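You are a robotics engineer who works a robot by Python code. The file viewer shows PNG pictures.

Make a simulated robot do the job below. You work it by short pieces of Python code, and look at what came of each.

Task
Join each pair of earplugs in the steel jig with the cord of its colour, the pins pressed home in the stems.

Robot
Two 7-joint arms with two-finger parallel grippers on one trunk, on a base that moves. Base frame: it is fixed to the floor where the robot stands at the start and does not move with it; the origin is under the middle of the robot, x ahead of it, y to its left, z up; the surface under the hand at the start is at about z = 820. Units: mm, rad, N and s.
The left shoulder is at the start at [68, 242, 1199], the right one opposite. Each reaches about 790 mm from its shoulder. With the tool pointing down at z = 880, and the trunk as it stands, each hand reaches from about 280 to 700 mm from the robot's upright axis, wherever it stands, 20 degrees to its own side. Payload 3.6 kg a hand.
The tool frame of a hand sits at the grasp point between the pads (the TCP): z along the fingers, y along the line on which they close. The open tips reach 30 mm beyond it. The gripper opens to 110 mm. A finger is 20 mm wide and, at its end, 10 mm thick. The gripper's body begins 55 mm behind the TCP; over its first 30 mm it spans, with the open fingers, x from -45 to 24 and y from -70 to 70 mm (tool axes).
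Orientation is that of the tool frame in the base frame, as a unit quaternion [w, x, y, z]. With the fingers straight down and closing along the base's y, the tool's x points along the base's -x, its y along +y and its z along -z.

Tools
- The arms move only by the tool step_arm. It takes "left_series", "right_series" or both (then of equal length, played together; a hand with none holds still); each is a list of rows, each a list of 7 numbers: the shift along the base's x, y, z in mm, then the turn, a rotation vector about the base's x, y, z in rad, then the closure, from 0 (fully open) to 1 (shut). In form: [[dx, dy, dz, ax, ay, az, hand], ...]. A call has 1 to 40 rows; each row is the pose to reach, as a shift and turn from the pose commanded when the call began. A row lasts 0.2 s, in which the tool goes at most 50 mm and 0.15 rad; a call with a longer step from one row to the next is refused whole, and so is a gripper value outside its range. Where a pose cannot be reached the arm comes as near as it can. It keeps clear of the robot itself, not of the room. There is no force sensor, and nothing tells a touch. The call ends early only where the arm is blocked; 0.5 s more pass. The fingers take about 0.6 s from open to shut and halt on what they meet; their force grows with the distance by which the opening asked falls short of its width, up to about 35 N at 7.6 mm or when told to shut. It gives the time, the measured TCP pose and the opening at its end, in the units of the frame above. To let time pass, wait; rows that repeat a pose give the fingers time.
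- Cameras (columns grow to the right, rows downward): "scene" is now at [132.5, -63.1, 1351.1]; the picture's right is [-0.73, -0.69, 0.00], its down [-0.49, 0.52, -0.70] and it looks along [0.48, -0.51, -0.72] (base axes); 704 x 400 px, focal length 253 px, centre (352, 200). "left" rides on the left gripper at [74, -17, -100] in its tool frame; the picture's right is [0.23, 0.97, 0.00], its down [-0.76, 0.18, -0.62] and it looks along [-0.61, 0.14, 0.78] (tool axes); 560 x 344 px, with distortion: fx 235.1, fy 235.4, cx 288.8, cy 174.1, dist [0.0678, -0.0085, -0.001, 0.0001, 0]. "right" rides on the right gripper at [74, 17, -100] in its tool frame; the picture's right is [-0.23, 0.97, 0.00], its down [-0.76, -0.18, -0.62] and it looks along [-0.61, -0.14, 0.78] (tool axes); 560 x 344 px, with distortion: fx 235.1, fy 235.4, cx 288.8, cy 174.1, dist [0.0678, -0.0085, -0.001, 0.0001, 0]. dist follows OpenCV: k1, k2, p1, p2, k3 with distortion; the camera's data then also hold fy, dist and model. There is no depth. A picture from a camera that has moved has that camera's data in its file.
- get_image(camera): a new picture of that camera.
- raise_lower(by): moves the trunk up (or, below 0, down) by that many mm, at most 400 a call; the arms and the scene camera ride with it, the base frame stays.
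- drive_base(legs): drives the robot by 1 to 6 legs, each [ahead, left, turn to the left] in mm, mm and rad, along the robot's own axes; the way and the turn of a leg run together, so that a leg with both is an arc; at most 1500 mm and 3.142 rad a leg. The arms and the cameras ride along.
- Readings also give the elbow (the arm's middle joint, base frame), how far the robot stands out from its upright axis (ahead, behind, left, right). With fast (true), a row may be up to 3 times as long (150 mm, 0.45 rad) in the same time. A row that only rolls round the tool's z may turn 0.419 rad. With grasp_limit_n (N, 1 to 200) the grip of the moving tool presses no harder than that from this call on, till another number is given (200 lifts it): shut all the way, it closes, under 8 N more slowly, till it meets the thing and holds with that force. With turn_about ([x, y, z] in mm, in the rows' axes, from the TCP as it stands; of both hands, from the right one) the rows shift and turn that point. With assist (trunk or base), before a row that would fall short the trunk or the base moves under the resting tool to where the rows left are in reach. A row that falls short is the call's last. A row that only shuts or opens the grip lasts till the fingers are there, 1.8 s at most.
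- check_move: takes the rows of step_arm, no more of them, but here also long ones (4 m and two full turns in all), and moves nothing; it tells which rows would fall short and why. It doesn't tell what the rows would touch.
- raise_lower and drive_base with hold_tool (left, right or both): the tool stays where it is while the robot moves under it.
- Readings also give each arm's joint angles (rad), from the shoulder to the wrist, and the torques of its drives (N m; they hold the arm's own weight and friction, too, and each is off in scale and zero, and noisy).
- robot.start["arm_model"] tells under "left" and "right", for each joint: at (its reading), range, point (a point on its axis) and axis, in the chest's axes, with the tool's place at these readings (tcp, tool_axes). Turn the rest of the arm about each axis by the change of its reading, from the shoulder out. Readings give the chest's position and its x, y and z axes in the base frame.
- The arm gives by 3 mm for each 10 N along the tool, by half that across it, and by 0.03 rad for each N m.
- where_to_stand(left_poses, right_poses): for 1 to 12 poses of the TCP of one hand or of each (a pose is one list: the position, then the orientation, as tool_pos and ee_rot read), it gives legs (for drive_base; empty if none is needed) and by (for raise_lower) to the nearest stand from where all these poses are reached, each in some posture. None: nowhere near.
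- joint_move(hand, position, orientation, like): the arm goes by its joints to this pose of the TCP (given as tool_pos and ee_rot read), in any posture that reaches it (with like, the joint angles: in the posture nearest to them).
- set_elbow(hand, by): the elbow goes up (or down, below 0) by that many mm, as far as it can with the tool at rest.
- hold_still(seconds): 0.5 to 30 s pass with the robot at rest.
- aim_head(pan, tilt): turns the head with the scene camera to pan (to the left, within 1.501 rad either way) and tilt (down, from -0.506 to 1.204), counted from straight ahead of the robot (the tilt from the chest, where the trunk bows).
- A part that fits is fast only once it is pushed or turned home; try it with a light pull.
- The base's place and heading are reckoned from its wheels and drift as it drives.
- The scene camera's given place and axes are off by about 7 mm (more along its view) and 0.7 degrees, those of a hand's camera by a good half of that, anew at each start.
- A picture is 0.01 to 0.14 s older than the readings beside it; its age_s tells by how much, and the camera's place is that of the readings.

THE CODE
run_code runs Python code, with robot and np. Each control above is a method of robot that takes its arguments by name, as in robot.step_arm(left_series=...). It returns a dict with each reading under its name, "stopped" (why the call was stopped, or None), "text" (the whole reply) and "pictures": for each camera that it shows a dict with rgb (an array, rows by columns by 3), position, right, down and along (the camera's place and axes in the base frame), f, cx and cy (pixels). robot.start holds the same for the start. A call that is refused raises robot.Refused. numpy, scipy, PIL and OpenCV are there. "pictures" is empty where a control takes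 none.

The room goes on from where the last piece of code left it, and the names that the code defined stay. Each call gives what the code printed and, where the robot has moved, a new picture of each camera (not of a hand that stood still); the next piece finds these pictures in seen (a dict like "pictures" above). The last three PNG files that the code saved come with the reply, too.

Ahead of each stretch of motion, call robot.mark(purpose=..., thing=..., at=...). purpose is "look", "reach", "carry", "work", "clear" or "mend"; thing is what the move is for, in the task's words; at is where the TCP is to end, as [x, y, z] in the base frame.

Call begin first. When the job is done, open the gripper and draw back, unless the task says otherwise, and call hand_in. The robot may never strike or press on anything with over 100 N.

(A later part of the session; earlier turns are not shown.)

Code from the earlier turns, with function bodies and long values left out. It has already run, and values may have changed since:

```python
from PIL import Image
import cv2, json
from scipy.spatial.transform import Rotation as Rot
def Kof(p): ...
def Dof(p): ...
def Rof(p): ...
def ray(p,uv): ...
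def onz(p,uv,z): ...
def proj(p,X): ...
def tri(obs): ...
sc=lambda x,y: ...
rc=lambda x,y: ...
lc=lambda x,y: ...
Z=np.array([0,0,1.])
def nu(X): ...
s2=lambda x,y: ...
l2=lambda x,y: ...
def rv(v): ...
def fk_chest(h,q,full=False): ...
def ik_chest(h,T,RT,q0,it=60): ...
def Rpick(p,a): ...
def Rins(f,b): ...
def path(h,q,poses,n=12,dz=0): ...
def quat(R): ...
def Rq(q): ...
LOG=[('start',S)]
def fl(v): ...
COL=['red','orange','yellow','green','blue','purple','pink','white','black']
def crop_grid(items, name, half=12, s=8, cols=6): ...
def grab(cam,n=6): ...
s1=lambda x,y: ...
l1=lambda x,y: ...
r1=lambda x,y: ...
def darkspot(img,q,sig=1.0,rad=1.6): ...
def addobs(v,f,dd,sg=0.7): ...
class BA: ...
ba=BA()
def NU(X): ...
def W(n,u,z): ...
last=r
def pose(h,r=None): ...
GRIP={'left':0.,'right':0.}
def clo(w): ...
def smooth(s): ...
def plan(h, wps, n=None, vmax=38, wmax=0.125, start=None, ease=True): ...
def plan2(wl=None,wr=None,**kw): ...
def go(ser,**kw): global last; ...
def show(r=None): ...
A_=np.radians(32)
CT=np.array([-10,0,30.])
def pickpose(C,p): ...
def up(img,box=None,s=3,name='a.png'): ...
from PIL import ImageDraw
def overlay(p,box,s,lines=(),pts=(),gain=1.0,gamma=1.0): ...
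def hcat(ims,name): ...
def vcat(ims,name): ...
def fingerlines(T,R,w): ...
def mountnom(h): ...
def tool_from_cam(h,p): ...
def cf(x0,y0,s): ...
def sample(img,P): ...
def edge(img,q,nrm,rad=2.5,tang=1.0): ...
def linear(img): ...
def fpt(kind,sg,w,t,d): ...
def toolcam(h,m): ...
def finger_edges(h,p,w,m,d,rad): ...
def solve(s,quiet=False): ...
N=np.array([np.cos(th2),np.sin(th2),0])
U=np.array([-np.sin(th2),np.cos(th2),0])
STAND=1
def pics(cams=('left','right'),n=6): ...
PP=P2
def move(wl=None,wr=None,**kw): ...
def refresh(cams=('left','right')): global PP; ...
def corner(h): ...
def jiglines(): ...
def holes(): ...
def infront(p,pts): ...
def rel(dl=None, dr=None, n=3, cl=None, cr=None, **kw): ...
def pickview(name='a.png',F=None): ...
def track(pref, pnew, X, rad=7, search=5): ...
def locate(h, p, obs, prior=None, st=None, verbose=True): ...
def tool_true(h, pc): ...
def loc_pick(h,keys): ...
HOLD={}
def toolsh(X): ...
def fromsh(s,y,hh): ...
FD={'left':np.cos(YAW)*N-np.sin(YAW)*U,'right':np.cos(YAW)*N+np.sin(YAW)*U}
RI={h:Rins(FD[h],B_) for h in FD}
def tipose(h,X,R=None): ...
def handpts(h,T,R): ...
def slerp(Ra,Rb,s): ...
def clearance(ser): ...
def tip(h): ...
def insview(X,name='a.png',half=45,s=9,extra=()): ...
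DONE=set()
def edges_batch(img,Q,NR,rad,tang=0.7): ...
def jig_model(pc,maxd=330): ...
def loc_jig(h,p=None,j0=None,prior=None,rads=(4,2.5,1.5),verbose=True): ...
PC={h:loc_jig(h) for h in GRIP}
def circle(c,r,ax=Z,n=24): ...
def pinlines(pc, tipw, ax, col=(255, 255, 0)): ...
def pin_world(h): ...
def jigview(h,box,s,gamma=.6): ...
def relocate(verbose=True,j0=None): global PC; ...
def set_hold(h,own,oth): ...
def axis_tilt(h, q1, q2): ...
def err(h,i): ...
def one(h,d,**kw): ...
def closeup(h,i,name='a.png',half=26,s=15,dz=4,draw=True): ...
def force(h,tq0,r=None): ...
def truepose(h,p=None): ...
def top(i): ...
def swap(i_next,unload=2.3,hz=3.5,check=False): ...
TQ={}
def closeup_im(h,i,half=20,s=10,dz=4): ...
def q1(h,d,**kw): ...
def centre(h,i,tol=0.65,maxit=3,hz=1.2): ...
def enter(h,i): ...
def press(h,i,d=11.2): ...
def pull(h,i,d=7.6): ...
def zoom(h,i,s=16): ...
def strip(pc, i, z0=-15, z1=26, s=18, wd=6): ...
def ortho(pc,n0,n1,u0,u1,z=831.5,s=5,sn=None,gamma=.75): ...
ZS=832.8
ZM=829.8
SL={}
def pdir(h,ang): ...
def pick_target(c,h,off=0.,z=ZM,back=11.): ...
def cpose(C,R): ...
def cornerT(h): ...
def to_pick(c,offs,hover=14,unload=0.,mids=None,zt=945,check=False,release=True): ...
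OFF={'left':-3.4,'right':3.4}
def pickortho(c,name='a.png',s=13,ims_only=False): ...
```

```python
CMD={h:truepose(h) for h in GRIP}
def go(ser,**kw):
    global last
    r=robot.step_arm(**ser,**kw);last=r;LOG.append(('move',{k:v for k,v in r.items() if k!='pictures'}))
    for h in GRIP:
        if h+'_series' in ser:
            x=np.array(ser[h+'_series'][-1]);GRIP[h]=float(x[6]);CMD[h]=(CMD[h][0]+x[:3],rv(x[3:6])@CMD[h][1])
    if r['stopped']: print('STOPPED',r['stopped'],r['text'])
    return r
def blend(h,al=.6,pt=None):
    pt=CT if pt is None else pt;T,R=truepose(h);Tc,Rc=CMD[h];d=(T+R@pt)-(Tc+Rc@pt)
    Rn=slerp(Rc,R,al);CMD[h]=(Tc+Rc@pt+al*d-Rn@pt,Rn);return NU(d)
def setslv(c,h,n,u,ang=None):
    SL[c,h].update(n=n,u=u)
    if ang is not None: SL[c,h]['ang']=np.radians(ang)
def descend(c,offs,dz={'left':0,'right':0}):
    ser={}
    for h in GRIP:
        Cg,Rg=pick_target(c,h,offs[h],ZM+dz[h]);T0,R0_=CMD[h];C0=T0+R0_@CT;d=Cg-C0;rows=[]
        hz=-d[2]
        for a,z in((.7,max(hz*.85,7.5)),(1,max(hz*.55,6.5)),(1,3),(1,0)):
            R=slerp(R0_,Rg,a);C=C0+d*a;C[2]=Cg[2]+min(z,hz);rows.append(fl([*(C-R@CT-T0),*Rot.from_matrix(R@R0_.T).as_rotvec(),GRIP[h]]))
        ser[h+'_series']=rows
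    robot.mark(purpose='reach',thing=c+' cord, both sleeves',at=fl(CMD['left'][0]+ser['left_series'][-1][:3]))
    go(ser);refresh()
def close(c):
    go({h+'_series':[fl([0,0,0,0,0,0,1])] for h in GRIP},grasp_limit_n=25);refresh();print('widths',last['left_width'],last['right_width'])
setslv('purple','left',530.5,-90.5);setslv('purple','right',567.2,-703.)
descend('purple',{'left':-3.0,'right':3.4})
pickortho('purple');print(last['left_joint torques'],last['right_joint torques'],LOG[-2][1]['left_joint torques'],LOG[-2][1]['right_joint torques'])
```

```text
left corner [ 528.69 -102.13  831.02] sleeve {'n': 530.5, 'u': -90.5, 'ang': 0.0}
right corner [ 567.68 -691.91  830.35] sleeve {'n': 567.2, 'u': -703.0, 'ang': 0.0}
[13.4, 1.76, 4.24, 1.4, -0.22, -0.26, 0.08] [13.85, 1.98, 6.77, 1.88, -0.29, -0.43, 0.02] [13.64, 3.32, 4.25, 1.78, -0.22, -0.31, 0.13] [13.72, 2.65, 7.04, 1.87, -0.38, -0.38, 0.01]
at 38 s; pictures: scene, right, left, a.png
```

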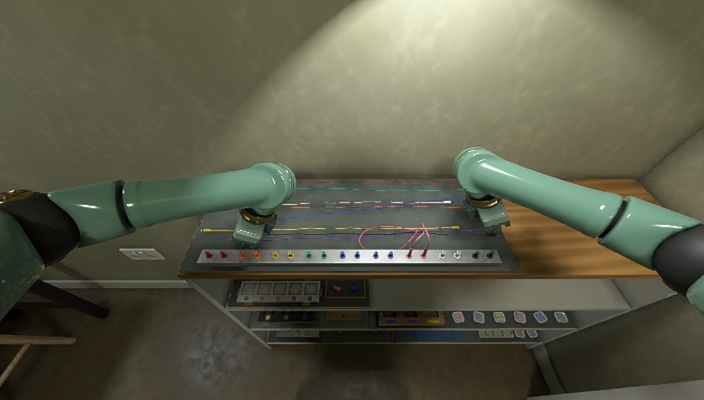

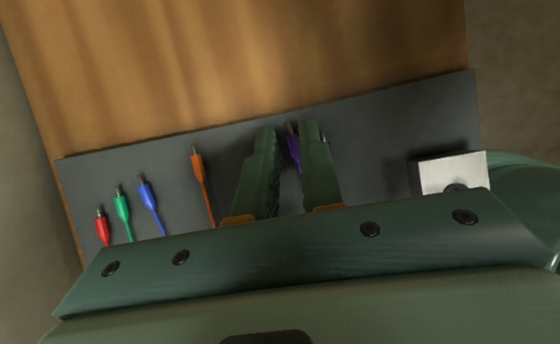

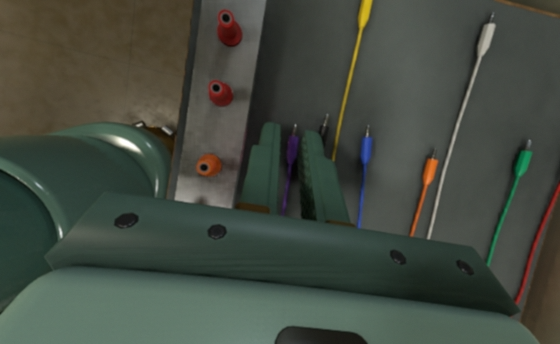

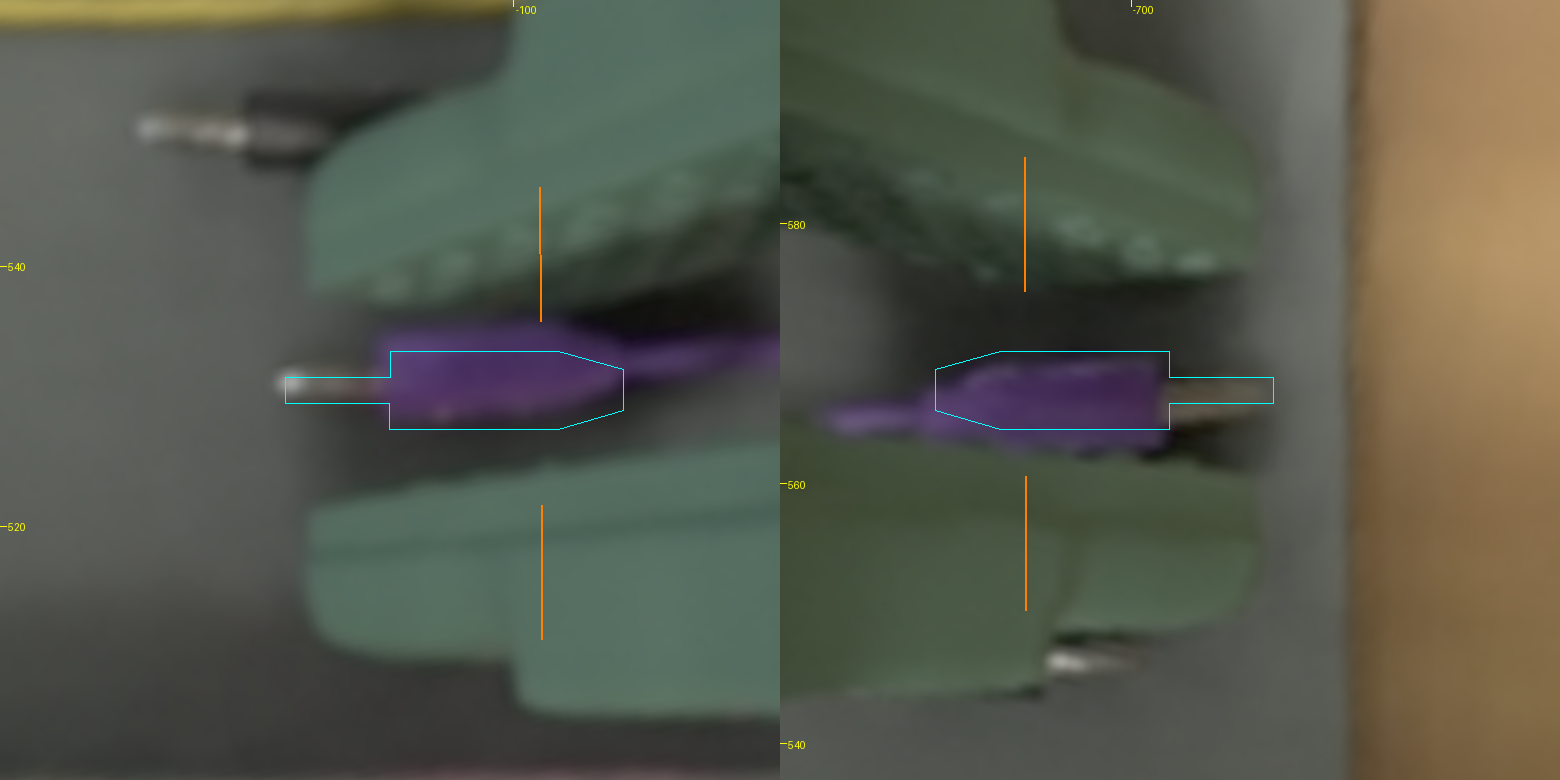

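```python
pc=ba.corr('left',STAND,PP['left'])
obs=[(top(i)-Z*.4,np.array(darkspot(pc['rgb'],proj(pc,top(i)),sig=2,rad=3.5)),.25) for i in(0,1,2)]
j=locate('left',PP['left'],obs);T,R=tool_true('left',ba.corr('left',STAND,PP['left'],j=j));print(NU(T+R@CT))
def close(c,dl=(0,0,0),dr=(0,0,0)):
    d={'left':W(*dl),'right':W(*dr)};pre=any(np.any(v) for v in d.values())
    go({h+'_series':([fl([*d[h],0,0,0,GRIP[h]])] if pre else [])+[fl([*d[h],0,0,0,1])] for h in GRIP},grasp_limit_n=25);refresh();print('widths',last['left_width'],last['right_width'])
close('purple',dl=(0,1,-.8))
pickortho('purple')
```

```text
Traceback (most recent call last):
  File "code42", line 4, in <module>
    j=locate('left',PP['left'],obs);T,R=tool_true('left',ba.corr('left',STAND,PP['left'],j=j));print(NU(T+R@CT))
  File "code19", line 20, in locate
    prior=JIT if prior is None else prior;st=st or STAND;Xs=np.array([o[0] for o in obs]);uv=np.array([o[1] for o in obs]);sg=np.array([o[2] for o in obs])[:,None]
                                                                                             ~~~~~~~~^^^^^^^^^^^^^^^^^^^^^
ValueError: setting an array element with a sequence. The requested array has an inhomogeneous shape after 1 dimensions. The detected shape was (3,) + inhomogeneous part.
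at 38 s; pictures: none, as the robot has not moved
```

```python
def close(c,dl=(0,0,0),dr=(0,0,0)):
    d={'left':W(*dl),'right':W(*dr)};pre=any(np.any(v) for v in d.values())
    go({h+'_series':([fl([*d[h],0,0,0,GRIP[h]])] if pre else [])+[fl([*d[h],0,0,0,1])] for h in GRIP},grasp_limit_n=25);refresh();print('widths',last['left_width'],last['right_width'])
close('purple',dl=(0,1,-.8))
pickortho('purple')
```

```text
widths 5.2 5.1
left corner [ 527.86 -101.21  830.88] sleeve {'n': 530.5, 'u': -90.5, 'ang': 0.0}
right corner [ 567.35 -691.65  830.75] sleeve {'n': 567.2, 'u': -703.0, 'ang': 0.0}
at 39 s; pictures: scene, right, left, a.png
```

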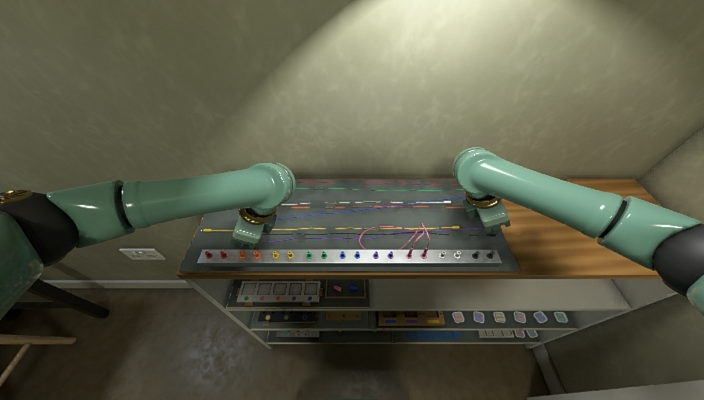

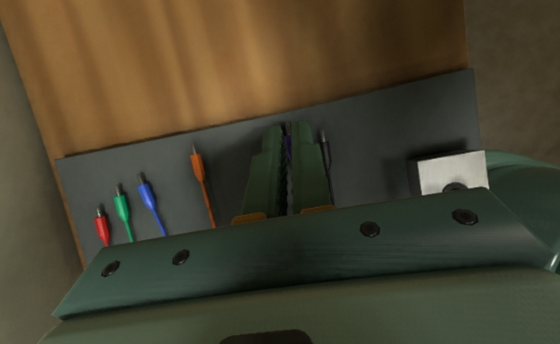

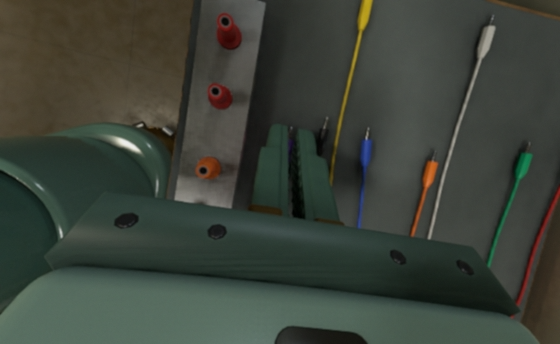

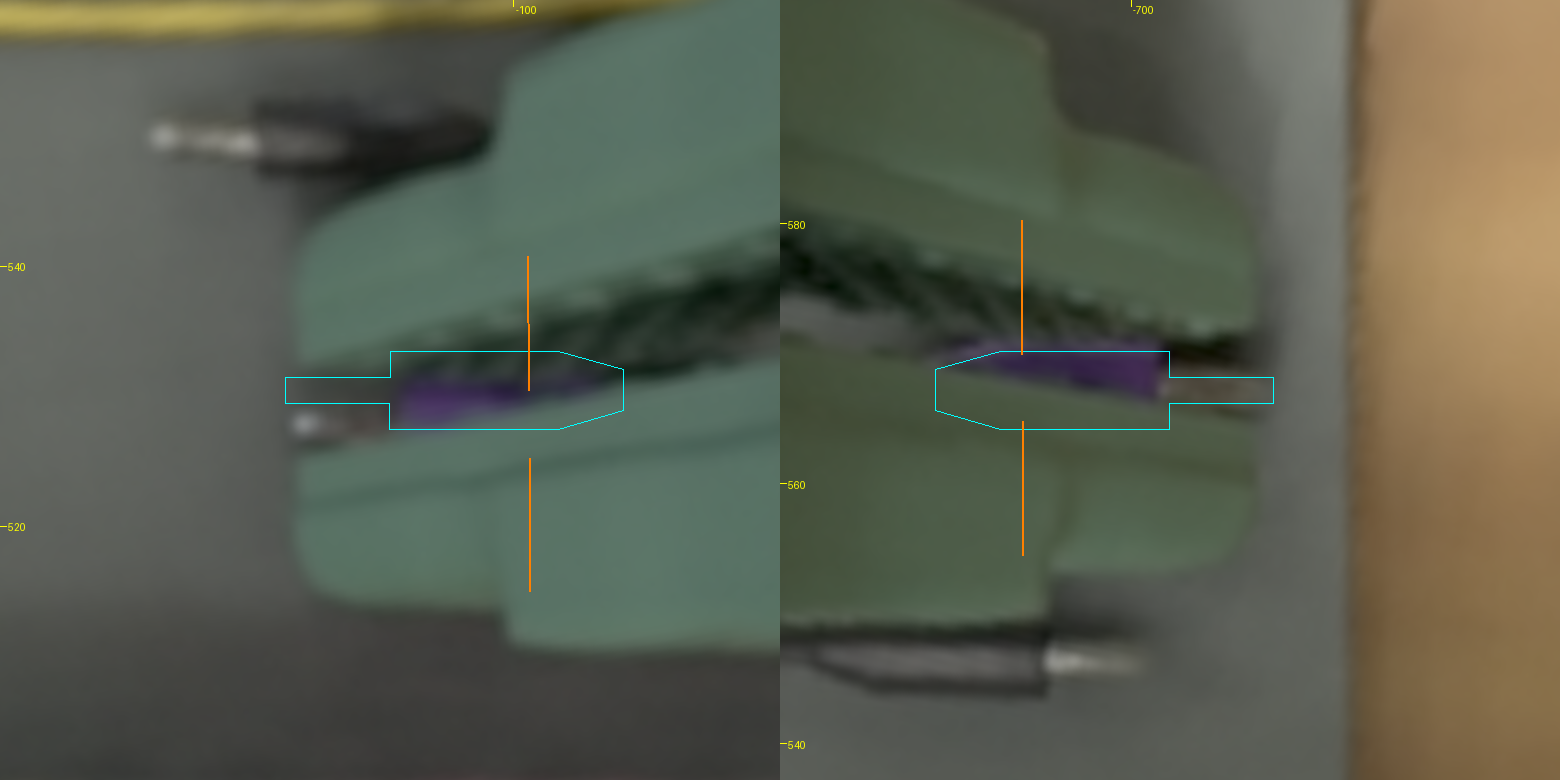

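```python
def hand_cloud(h,T,R):
    cs=-1 if h=='left' else 1
    P=[[x,y,z] for x in(-10,10) for y in(-16,16) for z in(30,0,-30)]+[[x,y,z] for x in(-45,-10,24) for y in(-54,0,54) for z in(-55,-110)]+[[x,cs*y,z] for x in(60,110) for y in(0,45) for z in(-85,-135)]
    P+=[[50*np.cos(a),50*np.sin(a),z] for a in np.arange(0,6.2,.785) for z in(-140,-180,-220)]
    return T+np.array(P,float)@R.T
def summary(ser):
    from scipy.spatial.distance import cdist
    cl={}
    for h in GRIP:
        T0,R0_=CMD[h];cl[h]=[hand_cloud(h,T0+r_[:3],rv(r_[3:6])@R0_) for r_ in ser[h+'_series']]
    print('rows',len(cl['left']),'hand gap',round(min(cdist(a,b).min() for a,b in zip(cl['left'],cl['right']))))
    for h in GRIP:
        A=np.array([[NU(x) for x in c] for c in cl[h]]);over=(A[...,0]>452)&(A[...,0]<505)
        print(h,'max n',A[...,0].max().round(),'tips',[tuple(int(v) for v in np.round(A[k,[0,3,6,9]].mean(0))) for k in range(0,len(A),2)],'body min z over jig',np.where(over[:,12:],A[:,12:,2],2000).min().round())
def series(ws,**kw):
    n=max(len(plan(h,ws[h],start=CMD[h],**kw)) for h in ws);return {h+'_series':plan(h,ws[h],n=n,start=CMD[h],**kw) for h in ws}
def tipC(h): return CMD[h][0]+CMD[h][1]@HOLD[h]
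def carry_ws(c,zt=955,shift=np.zeros(3),lift=True):
    i=2*COL.index(c);g={'left':top(i)+Z*5-shift,'right':top(i)-FD['right']*65+Z*30-shift};ws={}
    for h,sg in(('left',-1),('right',1)):
        t=NU(tipC(h));R0_=CMD[h][1];e=NU(g[h]);nb=e[0]+(40 if h=='left' else 75);pts=[]
        uu=lambda s:t[1]+(e[1]-t[1])*s;nn=lambda s:t[0]+(nb-t[0])*s
        if lift: pts+=[(0,W(t[0],t[1]+sg*5,860)),(.15,W(nn(.1),uu(.1)+sg*12,zt-25))]
        pts+=[(.6,W(nn(.6),uu(.5)-sg*15,zt)),(.93,W(nb,e[1]-sg*12,zt-5)),(1,W(e[0]+(3 if h=='left' else 8),e[1],e[2]+28)),(1,g[h])]
        ws[h]=[(*tipose(h,X,slerp(R0_,RI[h],s)),1.) for s,X in pts]
    return ws
HOLD['left']=fromsh(18.0,0,2.);HOLD['right']=fromsh(18.8,0,2.)
for h in GRIP: print(blend(h,.5))
ws=carry_ws('purple');ser=series(ws);print(robot.check_move(**ser)['text']);summary(ser)
```

```text
[ 0.36 -0.7   1.88]
[-3.25  0.35  0.95]
right hand would fall short: row 18, 19 (row 18: joint 4 at its end (1 is at the shoulder); short by 21.0 mm and 0.035 rad; another posture of the arm reaches the last pose; with assist the robot looks for a place from which the rows are in reach)
rows 20 hand gap 37
left max n 583.0 tips [(528, -94, 845), (528, -114, 905), (528, -147, 941), (527, -172, 952), (526, -198, 960), (525, -231, 964), (529, -297, 965), (530, -373, 963), (502, -397, 941), (482, -402, 886)] body min z over jig 893.0
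right max n 623.0 tips [(569, -699, 845), (567, -680, 907), (561, -653, 942), (552, -634, 953), (542, -616, 961), (535, -590, 965), (526, -540, 966), (514, -481, 963), (477, -453, 950), (437, -452, 913)] body min z over jig 980.0
at 39 s; pictures: scene
```

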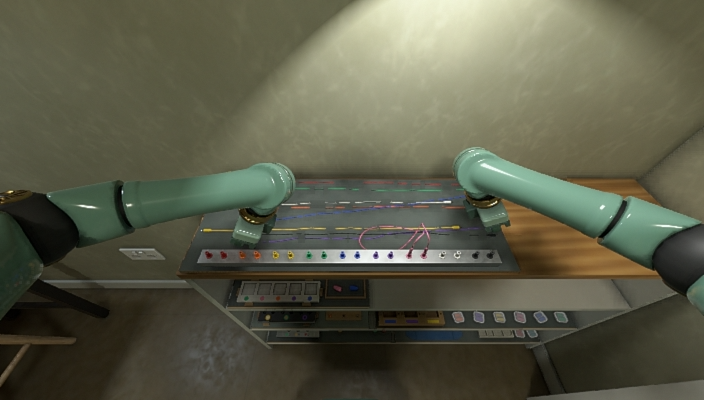

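```python
def carry_ws(c,zt=955,shift=np.zeros(3),lift=True,D=60):
    i=2*COL.index(c);g={'left':top(i)+Z*5-shift,'right':top(i)-FD['right']*D+Z*29-shift};ws={}
    for h,sg in(('left',-1),('right',1)):
        t=NU(tipC(h));R0_=CMD[h][1];e=NU(g[h]);nb=e[0]+(40 if h=='left' else 75);pts=[]
        uu=lambda s:t[1]+(e[1]-t[1])*s;nn=lambda s:t[0]+(nb-t[0])*s
        if lift: pts+=[(0,W(t[0],t[1]+sg*5,860)),(.15,W(nn(.1),uu(.1)+sg*12,zt-25))]
        pts+=[(.6,W(nn(.6),uu(.5)-sg*15,zt)),(.93,W(nb,e[1]-sg*12,zt-5)),(1,W(e[0]+(3 if h=='left' else 27),e[1],e[2]+26)),(1,g[h])]
        ws[h]=[(*tipose(h,X,slerp(R0_,RI[h],s)),1.) for s,X in pts]
    return ws
def pinstrip(h,k,s=16,wd=9,z0=-5,z1=30):
    # rectified view from camera k of the plane through the modelled pin of hand h; ticks in mm from the modelled tip
    pc=PC[k];tp,ax=pin_world(h);v=tp-pc['position'];v-=ax*(v@ax);v/=np.linalg.norm(v);sd=np.cross(v,ax)
    zz,xx=np.meshgrid(np.arange(z1,z0,-1/s),np.arange(-wd,wd,1/s),indexing='ij')
    X=tp+zz[...,None]*ax+xx[...,None]*sd;q=proj(pc,X.reshape(-1,3)).reshape(*zz.shape,2).astype(np.float32)
    im=cv2.remap(pc['rgb'].astype(np.float32),q[...,0],q[...,1],cv2.INTER_CUBIC)
    im=Image.fromarray((255*(np.clip(im,0,255)/255)**.55).astype(np.uint8));d=ImageDraw.Draw(im)
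    f=lambda x,z:((x+wd)*s,(z1-z)*s)
    for z in(0,8.3,26.3): d.line([f(-wd,z),f(-wd+1.5,z)],fill=(255,255,0));d.line([f(wd,z),f(wd-1.5,z)],fill=(255,255,0))
    for x in range(-5,6): d.line([f(x,z0),f(x,z0+(2 if x==0 else .7))],fill=(255,255,0));d.line([f(x,z1),f(x,z1-(2 if x==0 else .7))],fill=(255,255,0))
    for z in(0,4,8.3,14,20,26.3): x,y=f(0,z);d.ellipse([x-1.5,y-1.5,x+1.5,y+1.5],fill=(0,255,255))
    d.text((2,2),f'{h} pin, cam {k}',fill=(255,255,0));SDV[h,k]=sd
    return im
SDV={}
def pins(name='a.png'):
    hcat([pinstrip('left','left',s=22),pinstrip('left','right',s=22),pinstrip('right','right',s=22),pinstrip('right','left',s=22)],name)
    for h in GRIP: print(h,'s,y,h',toolsh(HOLD[h]),'tip',NU(pin_world(h)[0]))
ws=carry_ws('purple');ser=series(ws);tx=robot.check_move(**ser)['text'];print(tx)
if tx.startswith('every'):
    robot.mark(purpose='carry',thing='purple cord',at=fl(ws['left'][-1][0]))
    go(ser);refresh();show();relocate();pins()
```

```text
every row is in reach
left [ 465.24 -382.38  895.  ] w 5.2 q [0.616, 0.466, -1.22, 2.152, 0.346, -1.168, 1.016] elb [279.12   6.92 944.  ]
right [ 419.04 -469.42  919.1 ] w 5.1 q [0.168, 0.932, -0.737, 2.491, 0.527, -0.906, 0.688] elb [ 159.66 -831.18  996.8 ]
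t 43.9 base [-30.6, -353.1, -0.276] chest [16.8, -367.6, 1201.0]
left jit [-0.68  0.03 -0.65] [1.45 0.94 2.03] [ 0.13 -0.24] med 0.17 143 {8: -0.04, 9: -0.04, 10: -0.02, 11: -0.04, 12: 0.24, 13: -0.38, 14: 0.06, 15: -0.17}
right jit [-0.23 -0.94  0.41] [ 3.2  -0.73 -1.63] [ 0.16 -0.1 ] med 0.13 147 {6: -0.05, 7: -0.05, 8: 0.06, 9: 0.02, 10: 0.04, 11: 0.02, 12: 0.03, 13: -0.03, 14: -0.15}
left s,y,h [18.  0.  2.] tip [ 484.91 -403.28  869.01]
right s,y,h [18.8  0.   2. ] tip [ 439.9  -449.79  894.58]
at 44 s; pictures: scene, right, left, a.png
```

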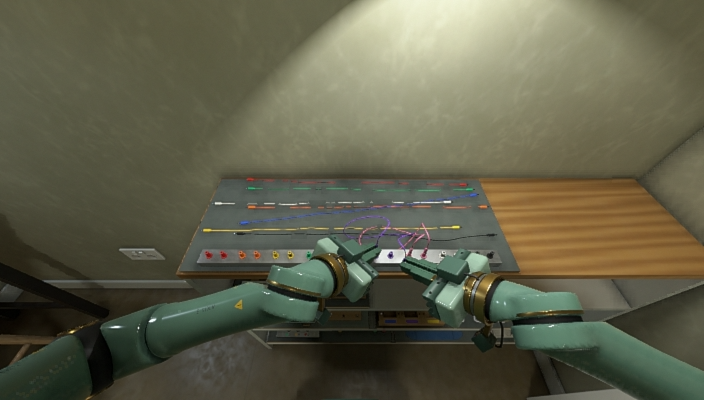

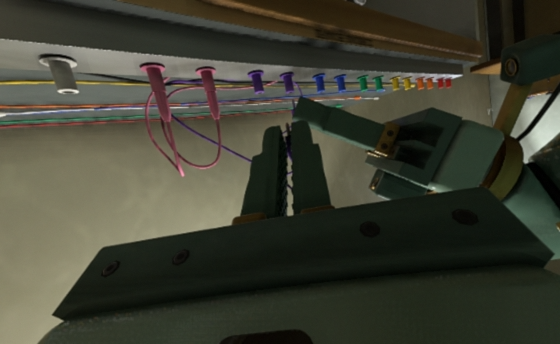

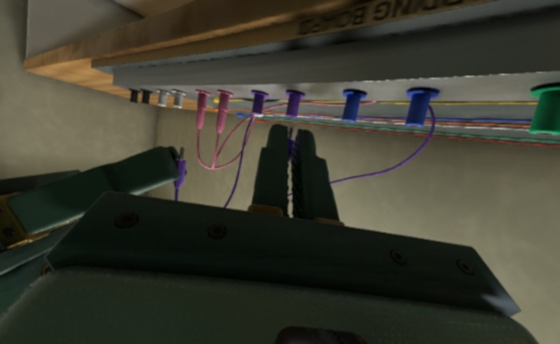

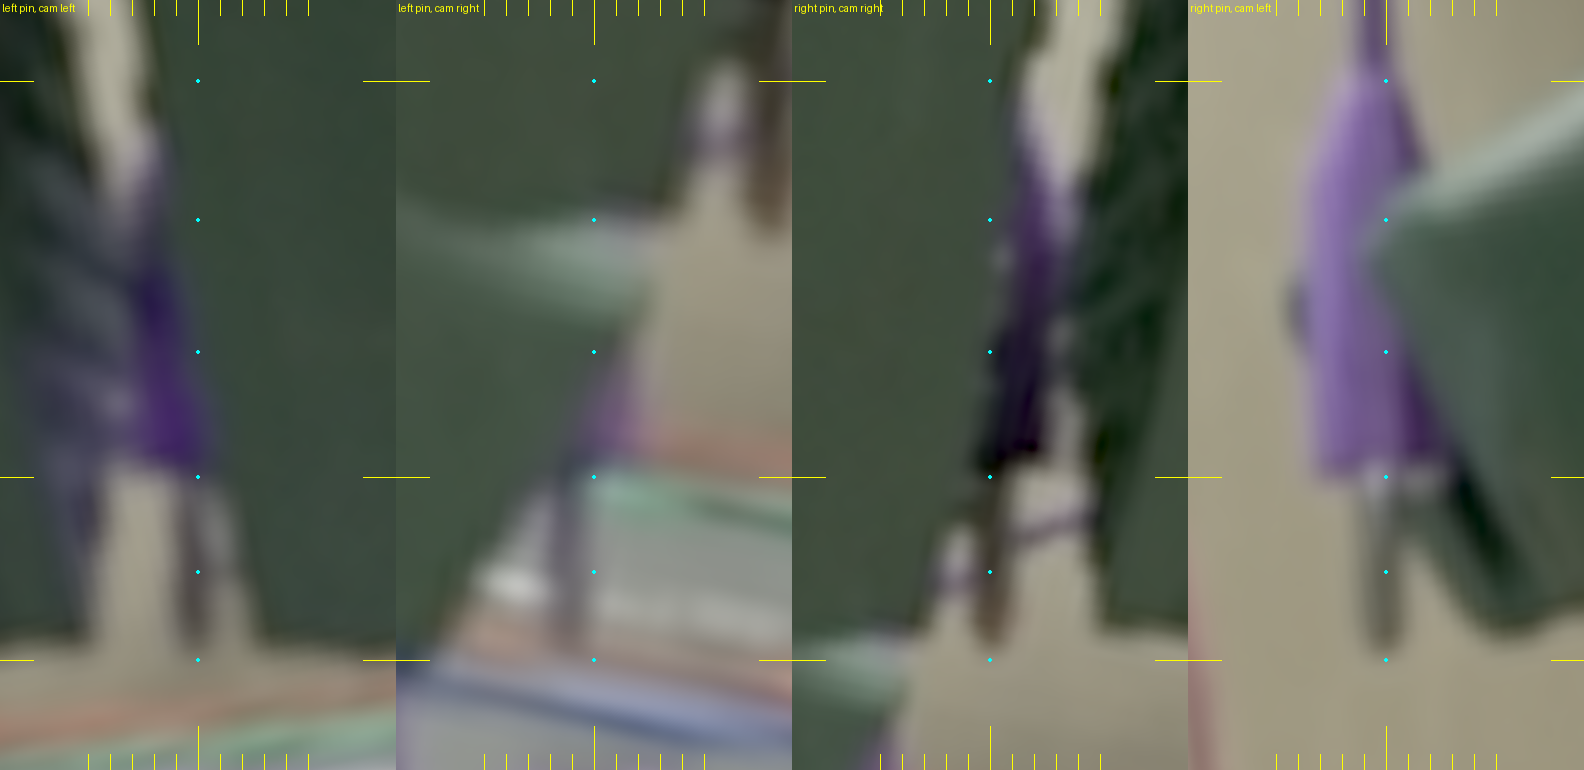

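```python
def adj(h,own,oth,dz=0.):
    o='right' if h=='left' else 'left';tp,ax=pin_world(h);d=np.linalg.solve(np.array([SDV[h,h],SDV[h,o],ax]),[own,oth,dz])
    T,R=tool_true(h,PC[h]);HOLD[h]=HOLD[h]+R.T@d;print(h,'s,y,h',toolsh(HOLD[h]))
def errC(h,i): return NU(tipC(h)-top(i))
def centre(h,i,tol=0.95,maxit=3,hz=1.3,al=.7):
    ims=[]
    for it in range(maxit+1):
        e=err(h,i);blend(h,al if it==0 else .6,HOLD[h]);ec=errC(h,i)
        if (np.hypot(*e[:2])<tol+.3*it and e[2]<3.) or it==maxit: break
        robot.mark(purpose='carry',thing=f'{COL[i//2]} cord, {h} pin over its stem',at=fl(CMD[h][0]+W(-ec[0],-ec[1],hz-ec[2])))
        q1(h,[[-ec[0]*.7,-ec[1]*.7,(hz-ec[2])*.45],[-ec[0],-ec[1],hz-ec[2]]])
        print(h,'centre',e,ec,'->',err(h,i));ims.append(closeup_im(h,i))
    return ims
def enter(h,i):
    e=err(h,i);ec=errC(h,i);TQ[h]=np.array(last[h+'_joint torques'])
    robot.mark(purpose='work',thing=f'{COL[i//2]} cord, {h} pin into its stem',at=fl(CMD[h][0]-Z*(ec[2]+8.7)))
    q1(h,[[-ec[0],-ec[1],-ec[2]+.4],[-ec[0],-ec[1],-ec[2]-3.3]]);e2=err(h,i);print(h,'enter',e,ec,'->',e2,'F',force(h,TQ[h]));return [closeup_im(h,i)]
def press(h,i,depth=14.3):
    ec=errC(h,i);d=depth+ec[2]
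    q1(h,[[0,0,-d*s] for s in(.25,.55,.82,1)]);print(h,'press',err(h,i),'F',force(h,TQ[h]),'w',last[h+'_width']);return [closeup_im(h,i)]
def pull(h,i,over=.7):
    d=err(h,i)[2]+.3-errC(h,i)[2]+over
    robot.mark(purpose='work',thing=f'{COL[i//2]} cord, light pull on the {h} pin',at=fl(CMD[h][0]+Z*d))
    q1(h,[[0,0,d*s] for s in(.55,1)]);print(h,'pull',round(d,1),err(h,i),'F',force(h,TQ[h]));return [closeup_im(h,i)]
adj('left',-.15,-1.15,.3);adj('right',.05,-.1,.3);blend('right',.7,HOLD['right'])
ims=centre('left',10)
if np.hypot(*err('left',10)[:2])<1.5: ims+=enter('left',10)
hcat(ims,'a.png')
PS=grab('scene');up(PS['rgb'],(190,165,520,280),5,'s.png')
```

```text
left s,y,h [17.7   0.02  3.15]
right s,y,h [18.5  -0.06  1.91]
left centre [0.47 1.64 6.31] [0.09 1.4  6.01] -> [0.17 0.34 2.14]
left enter [0.17 0.34 2.14] [0.1  0.21 1.8 ] -> [ 0.07 -0.19 -1.8 ] F [-2.18  2.26 -1.19]
at 45 s; pictures: scene, left, a.png, s.png
```

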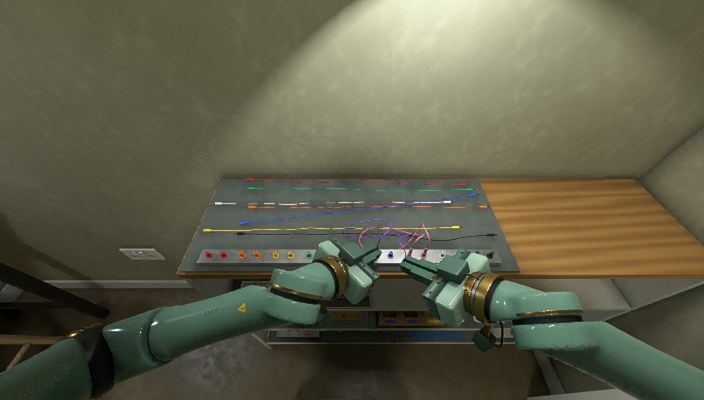

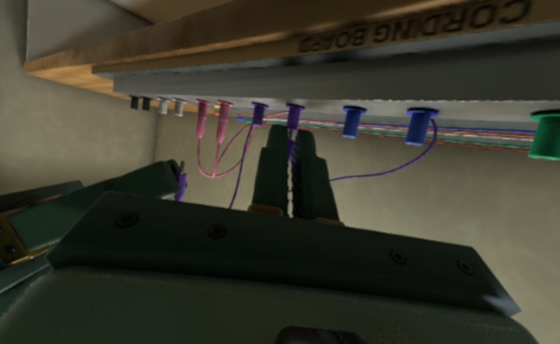

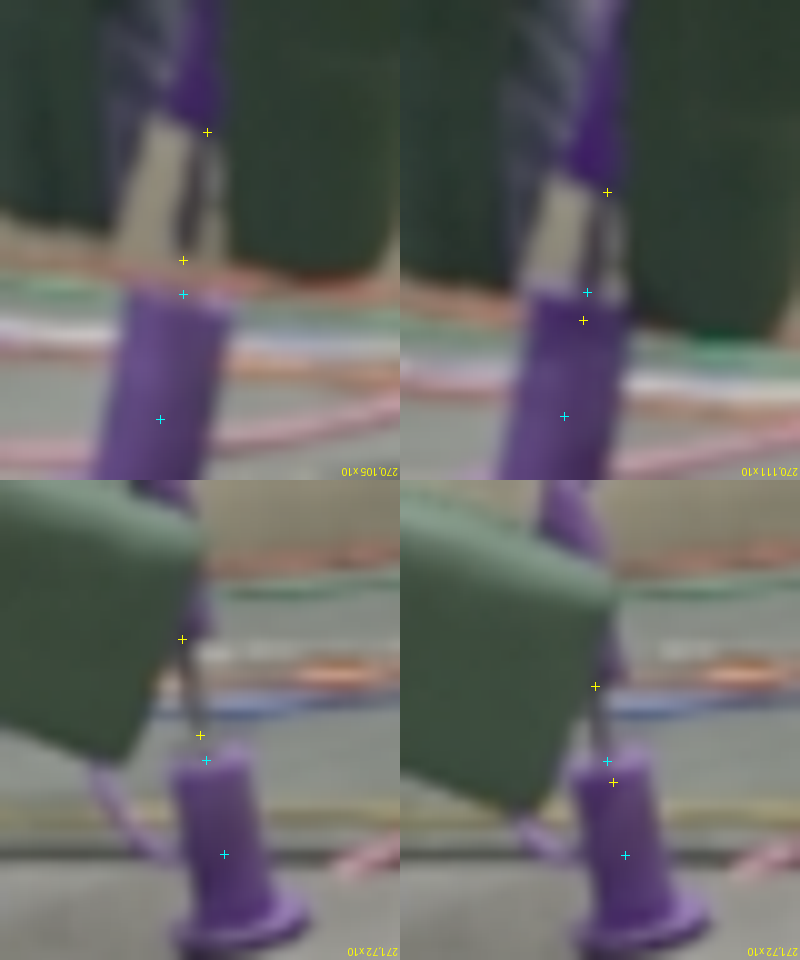

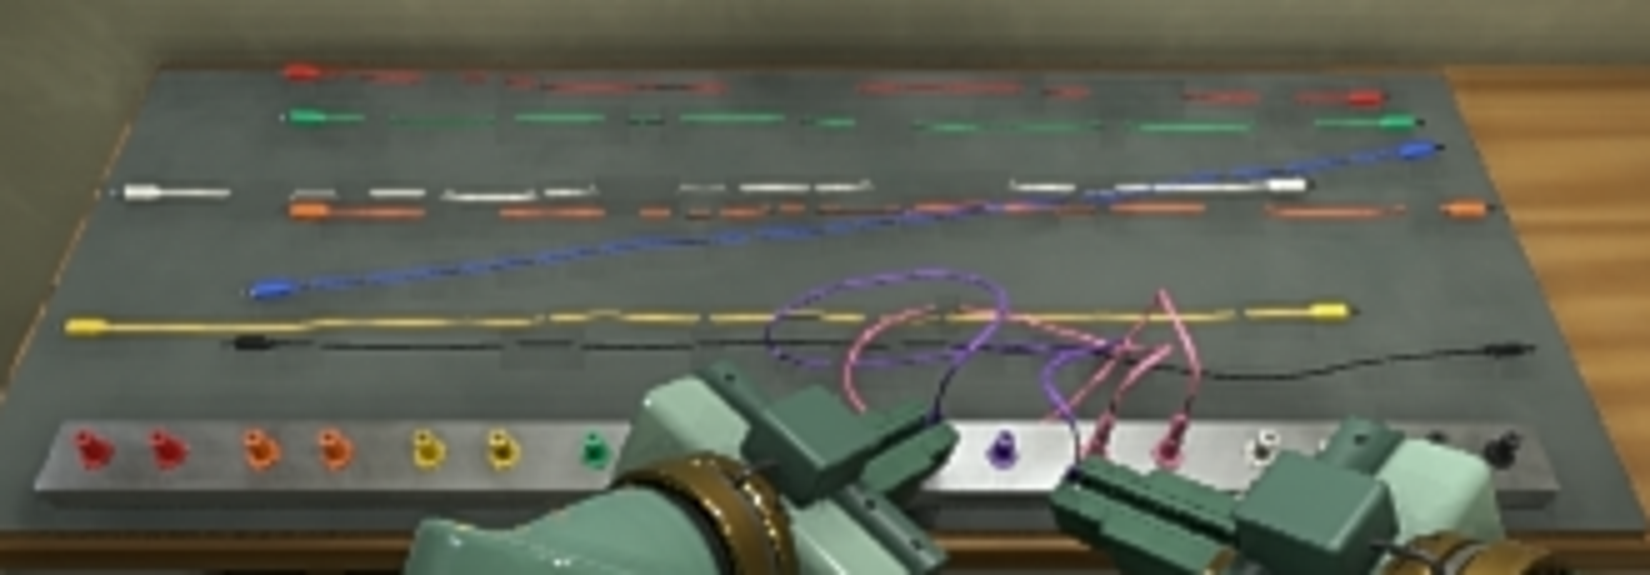

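```python
ims=press('left',10);st=[strip(PC['right'],10,s=23)]
if err('left',10)[2]<-8: ims+=pull('left',10);st.append(strip(PC['right'],10,s=23))
hcat(ims+st,'a.png')
```

```text
left press [-0.93 -0.11 -8.9 ] F [ -1.79   2.67 -12.22] w 5.2
left pull 6.4 [-1.1   0.08 -8.94] F [-3.76  1.81 -0.41]
at 47 s; pictures: scene, left, a.png
```

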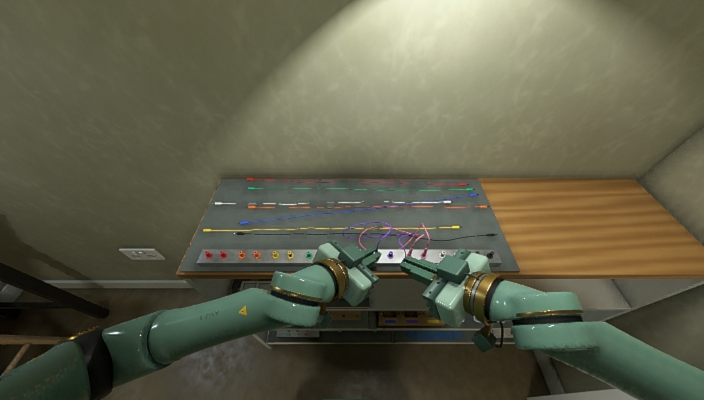

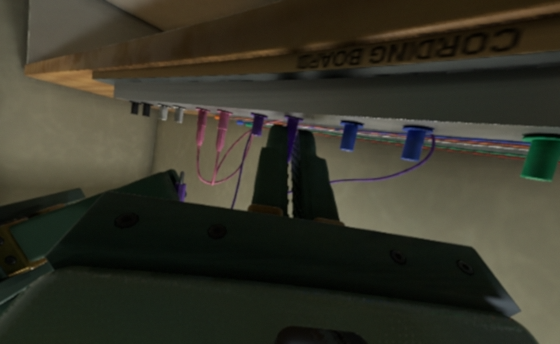

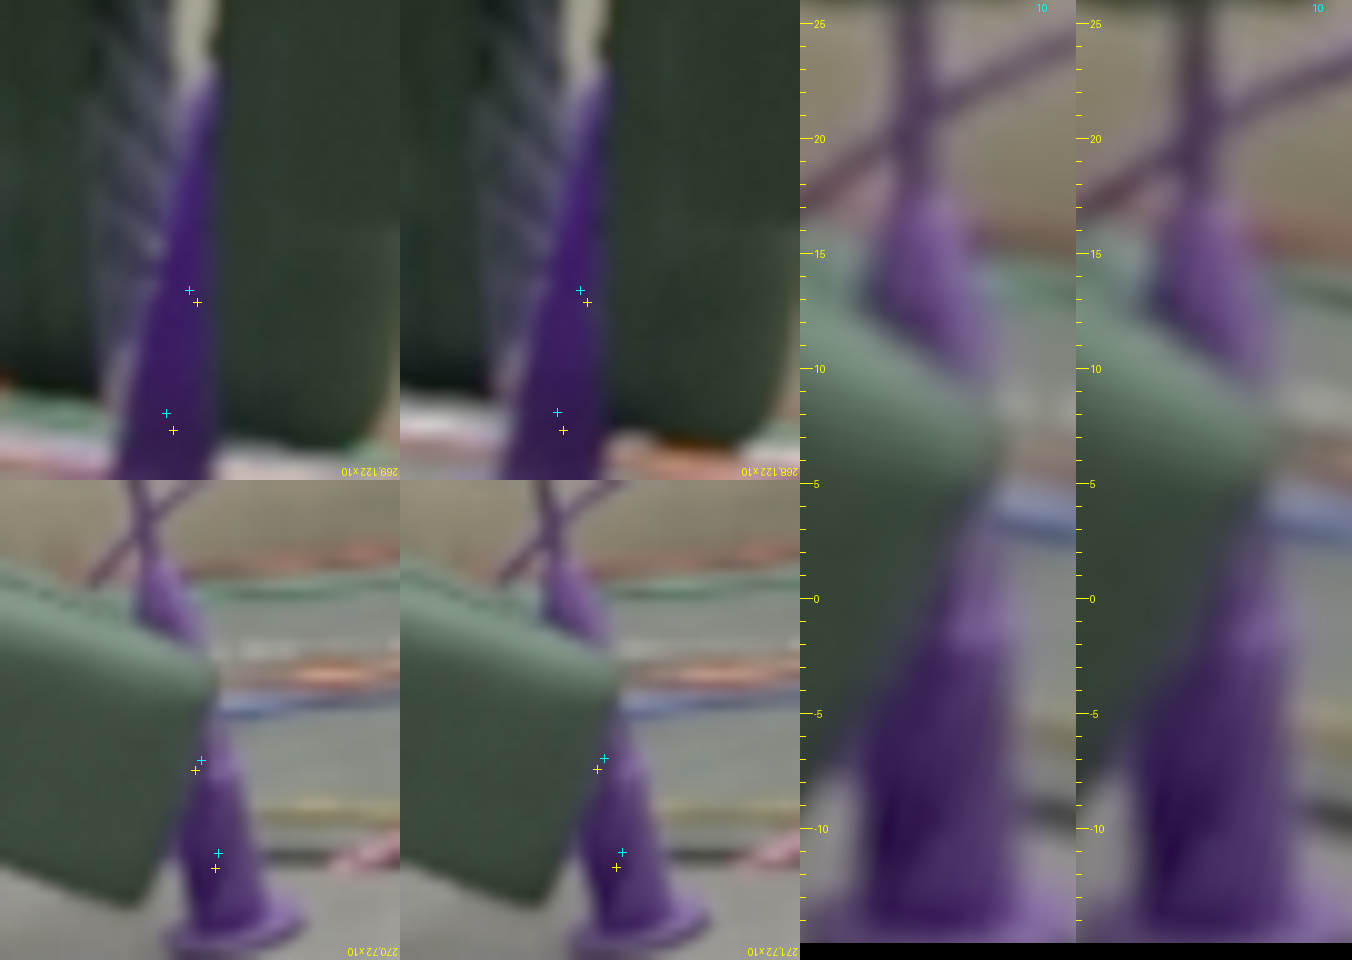

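```python
def swap(i_next,hz=3.,D=60,check=False):
    tl=tipC('left');trr=tipC('right')
    wl=[(*tipose('left',tl-FD['left']*16+Z*2),clo(14)),(*tipose('left',top(i_next)-FD['left']*D+Z*29),clo(14))]
    g=top(i_next)+Z*hz
    wr=[(*tipose('right',trr+(g-trr)*.15),1.),(*tipose('right',g+Z*9-FD['right']*4),1.),(*tipose('right',g),1.)]
    g0=GRIP['left'];GRIP['left']=clo(14)
    n=7;sl=plan('left',wl,n=n,start=CMD['left']);sr=plan('right',wr,n=n,start=CMD['right']);GRIP['left']=g0
    ser=dict(left_series=[fl([0,0,0,0,0,0,clo(14)])]+sl,right_series=[fl([0,0,0,0,0,0,1])]+sr)
    tx=robot.check_move(**ser)['text']
    if check or not tx.startswith('every'): print(tx);summary(ser);return False
    robot.mark(purpose='carry',thing=COL[i_next//2]+' cord, right pin (left hand lets go)',at=fl(wr[-1][0]))
    go(ser);DONE.add(i_next-1);refresh();relocate(False);blend('left',.7);return True
if swap(11):
    ims=[closeup_im('right',11)]+centre('right',11,al=.6)
    if np.hypot(*err('right',11)[:2])<1.5: ims+=enter('right',11)
    hcat(ims+[strip(PC['right'],10,s=23)],'a.png')
```

```text
right centre [-1.48  0.77  1.75] [-0.89  0.46  2.25] -> [0.22 0.61 0.88]
right enter [0.22 0.61 0.88] [0.13 0.37 1.05] -> [ 0.04  0.02 -2.48] F [-0.54 -0.23 -3.36]
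at 51 s; pictures: scene, right, left, a.png
```

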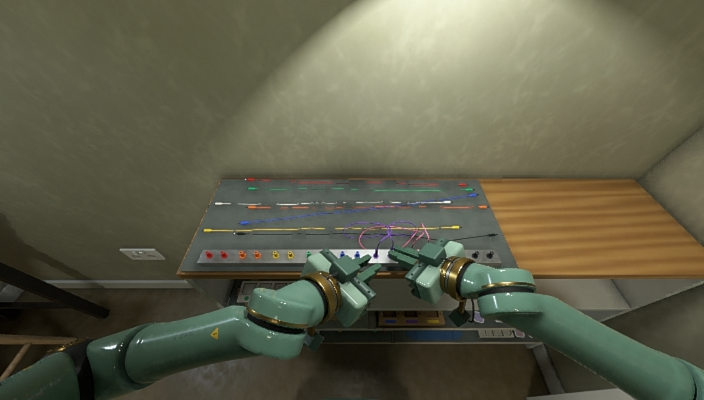

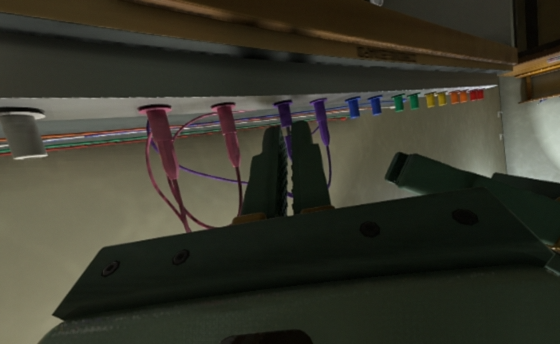

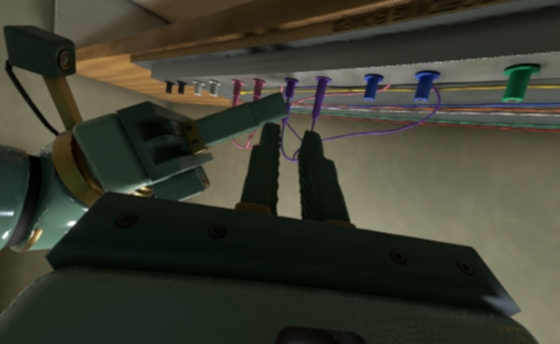

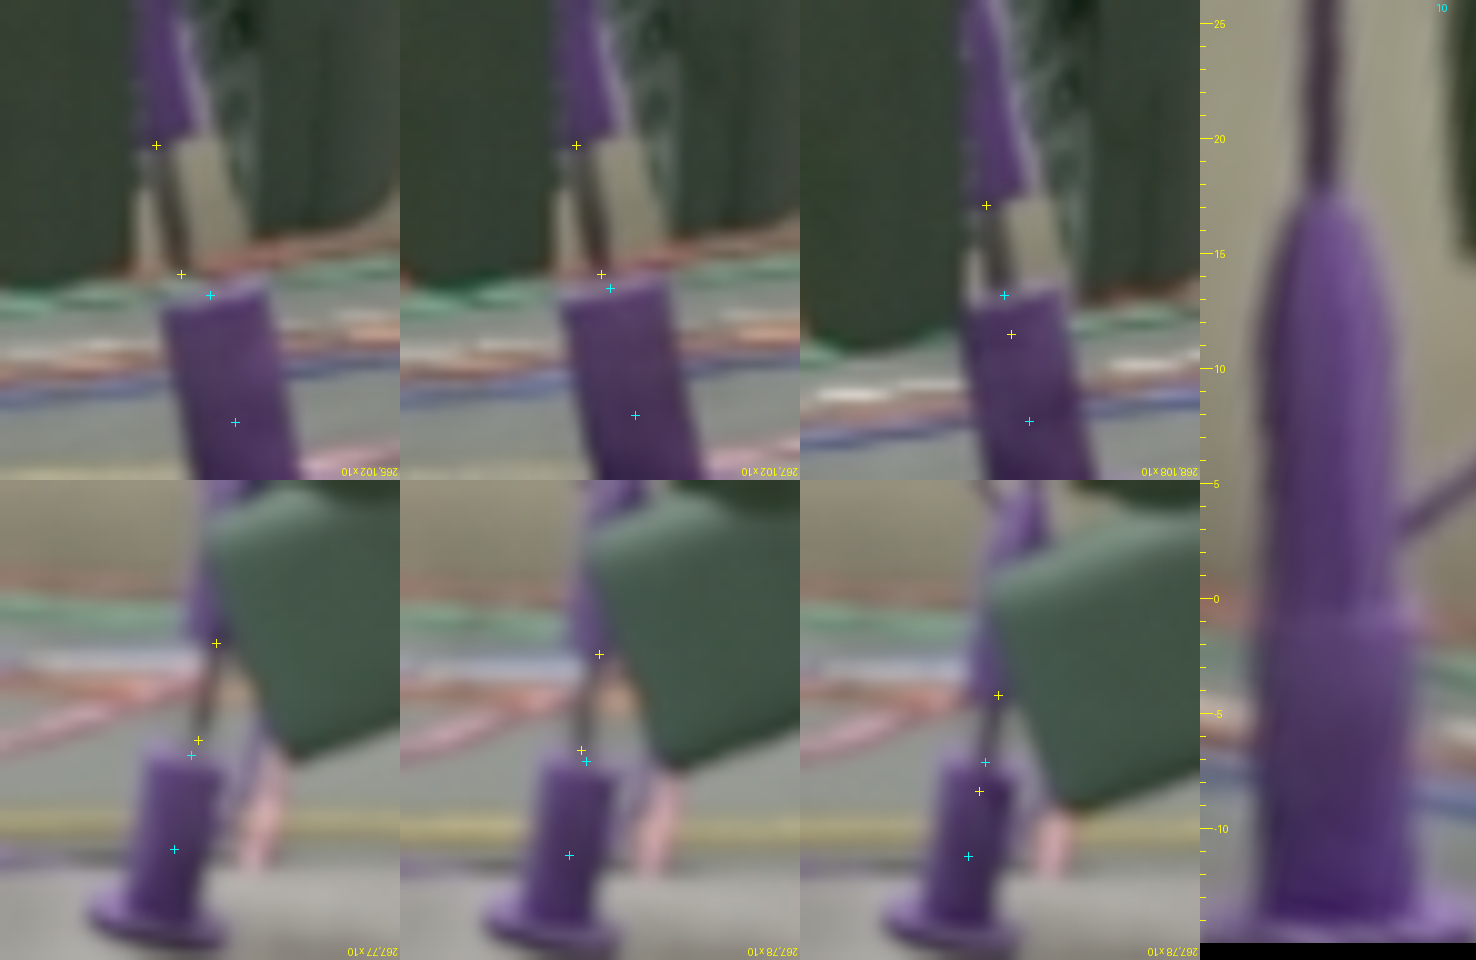

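```python
def finish(h,i):
    o='right' if h=='left' else 'left'
    ims=press(h,i);st=[strip(PC[o],i,s=23)]
    if err(h,i)[2]<-8: ims+=pull(h,i);st.append(strip(PC[o],i,s=23))
    return ims+st
hcat(finish('right',11),'a.png')
hcat([strip(PC['right'],i,s=23) for i in(10,12,13)],'b.png')
pc=ba.corr('scene',STAND,grab('scene'));hcat([ortho(pc,480,760,-730,30,z=ZS,s=2.2)],'c.png')
```

```text
right press [ 0.73  0.24 -8.92] F [ -0.86  -1.77 -11.27] w 5.1
right pull 6.4 [ 0.1  -0.24 -8.96] F [-2.84 -4.47  1.53]
at 53 s; pictures: scene, right, a.png, b.png, c.png
```

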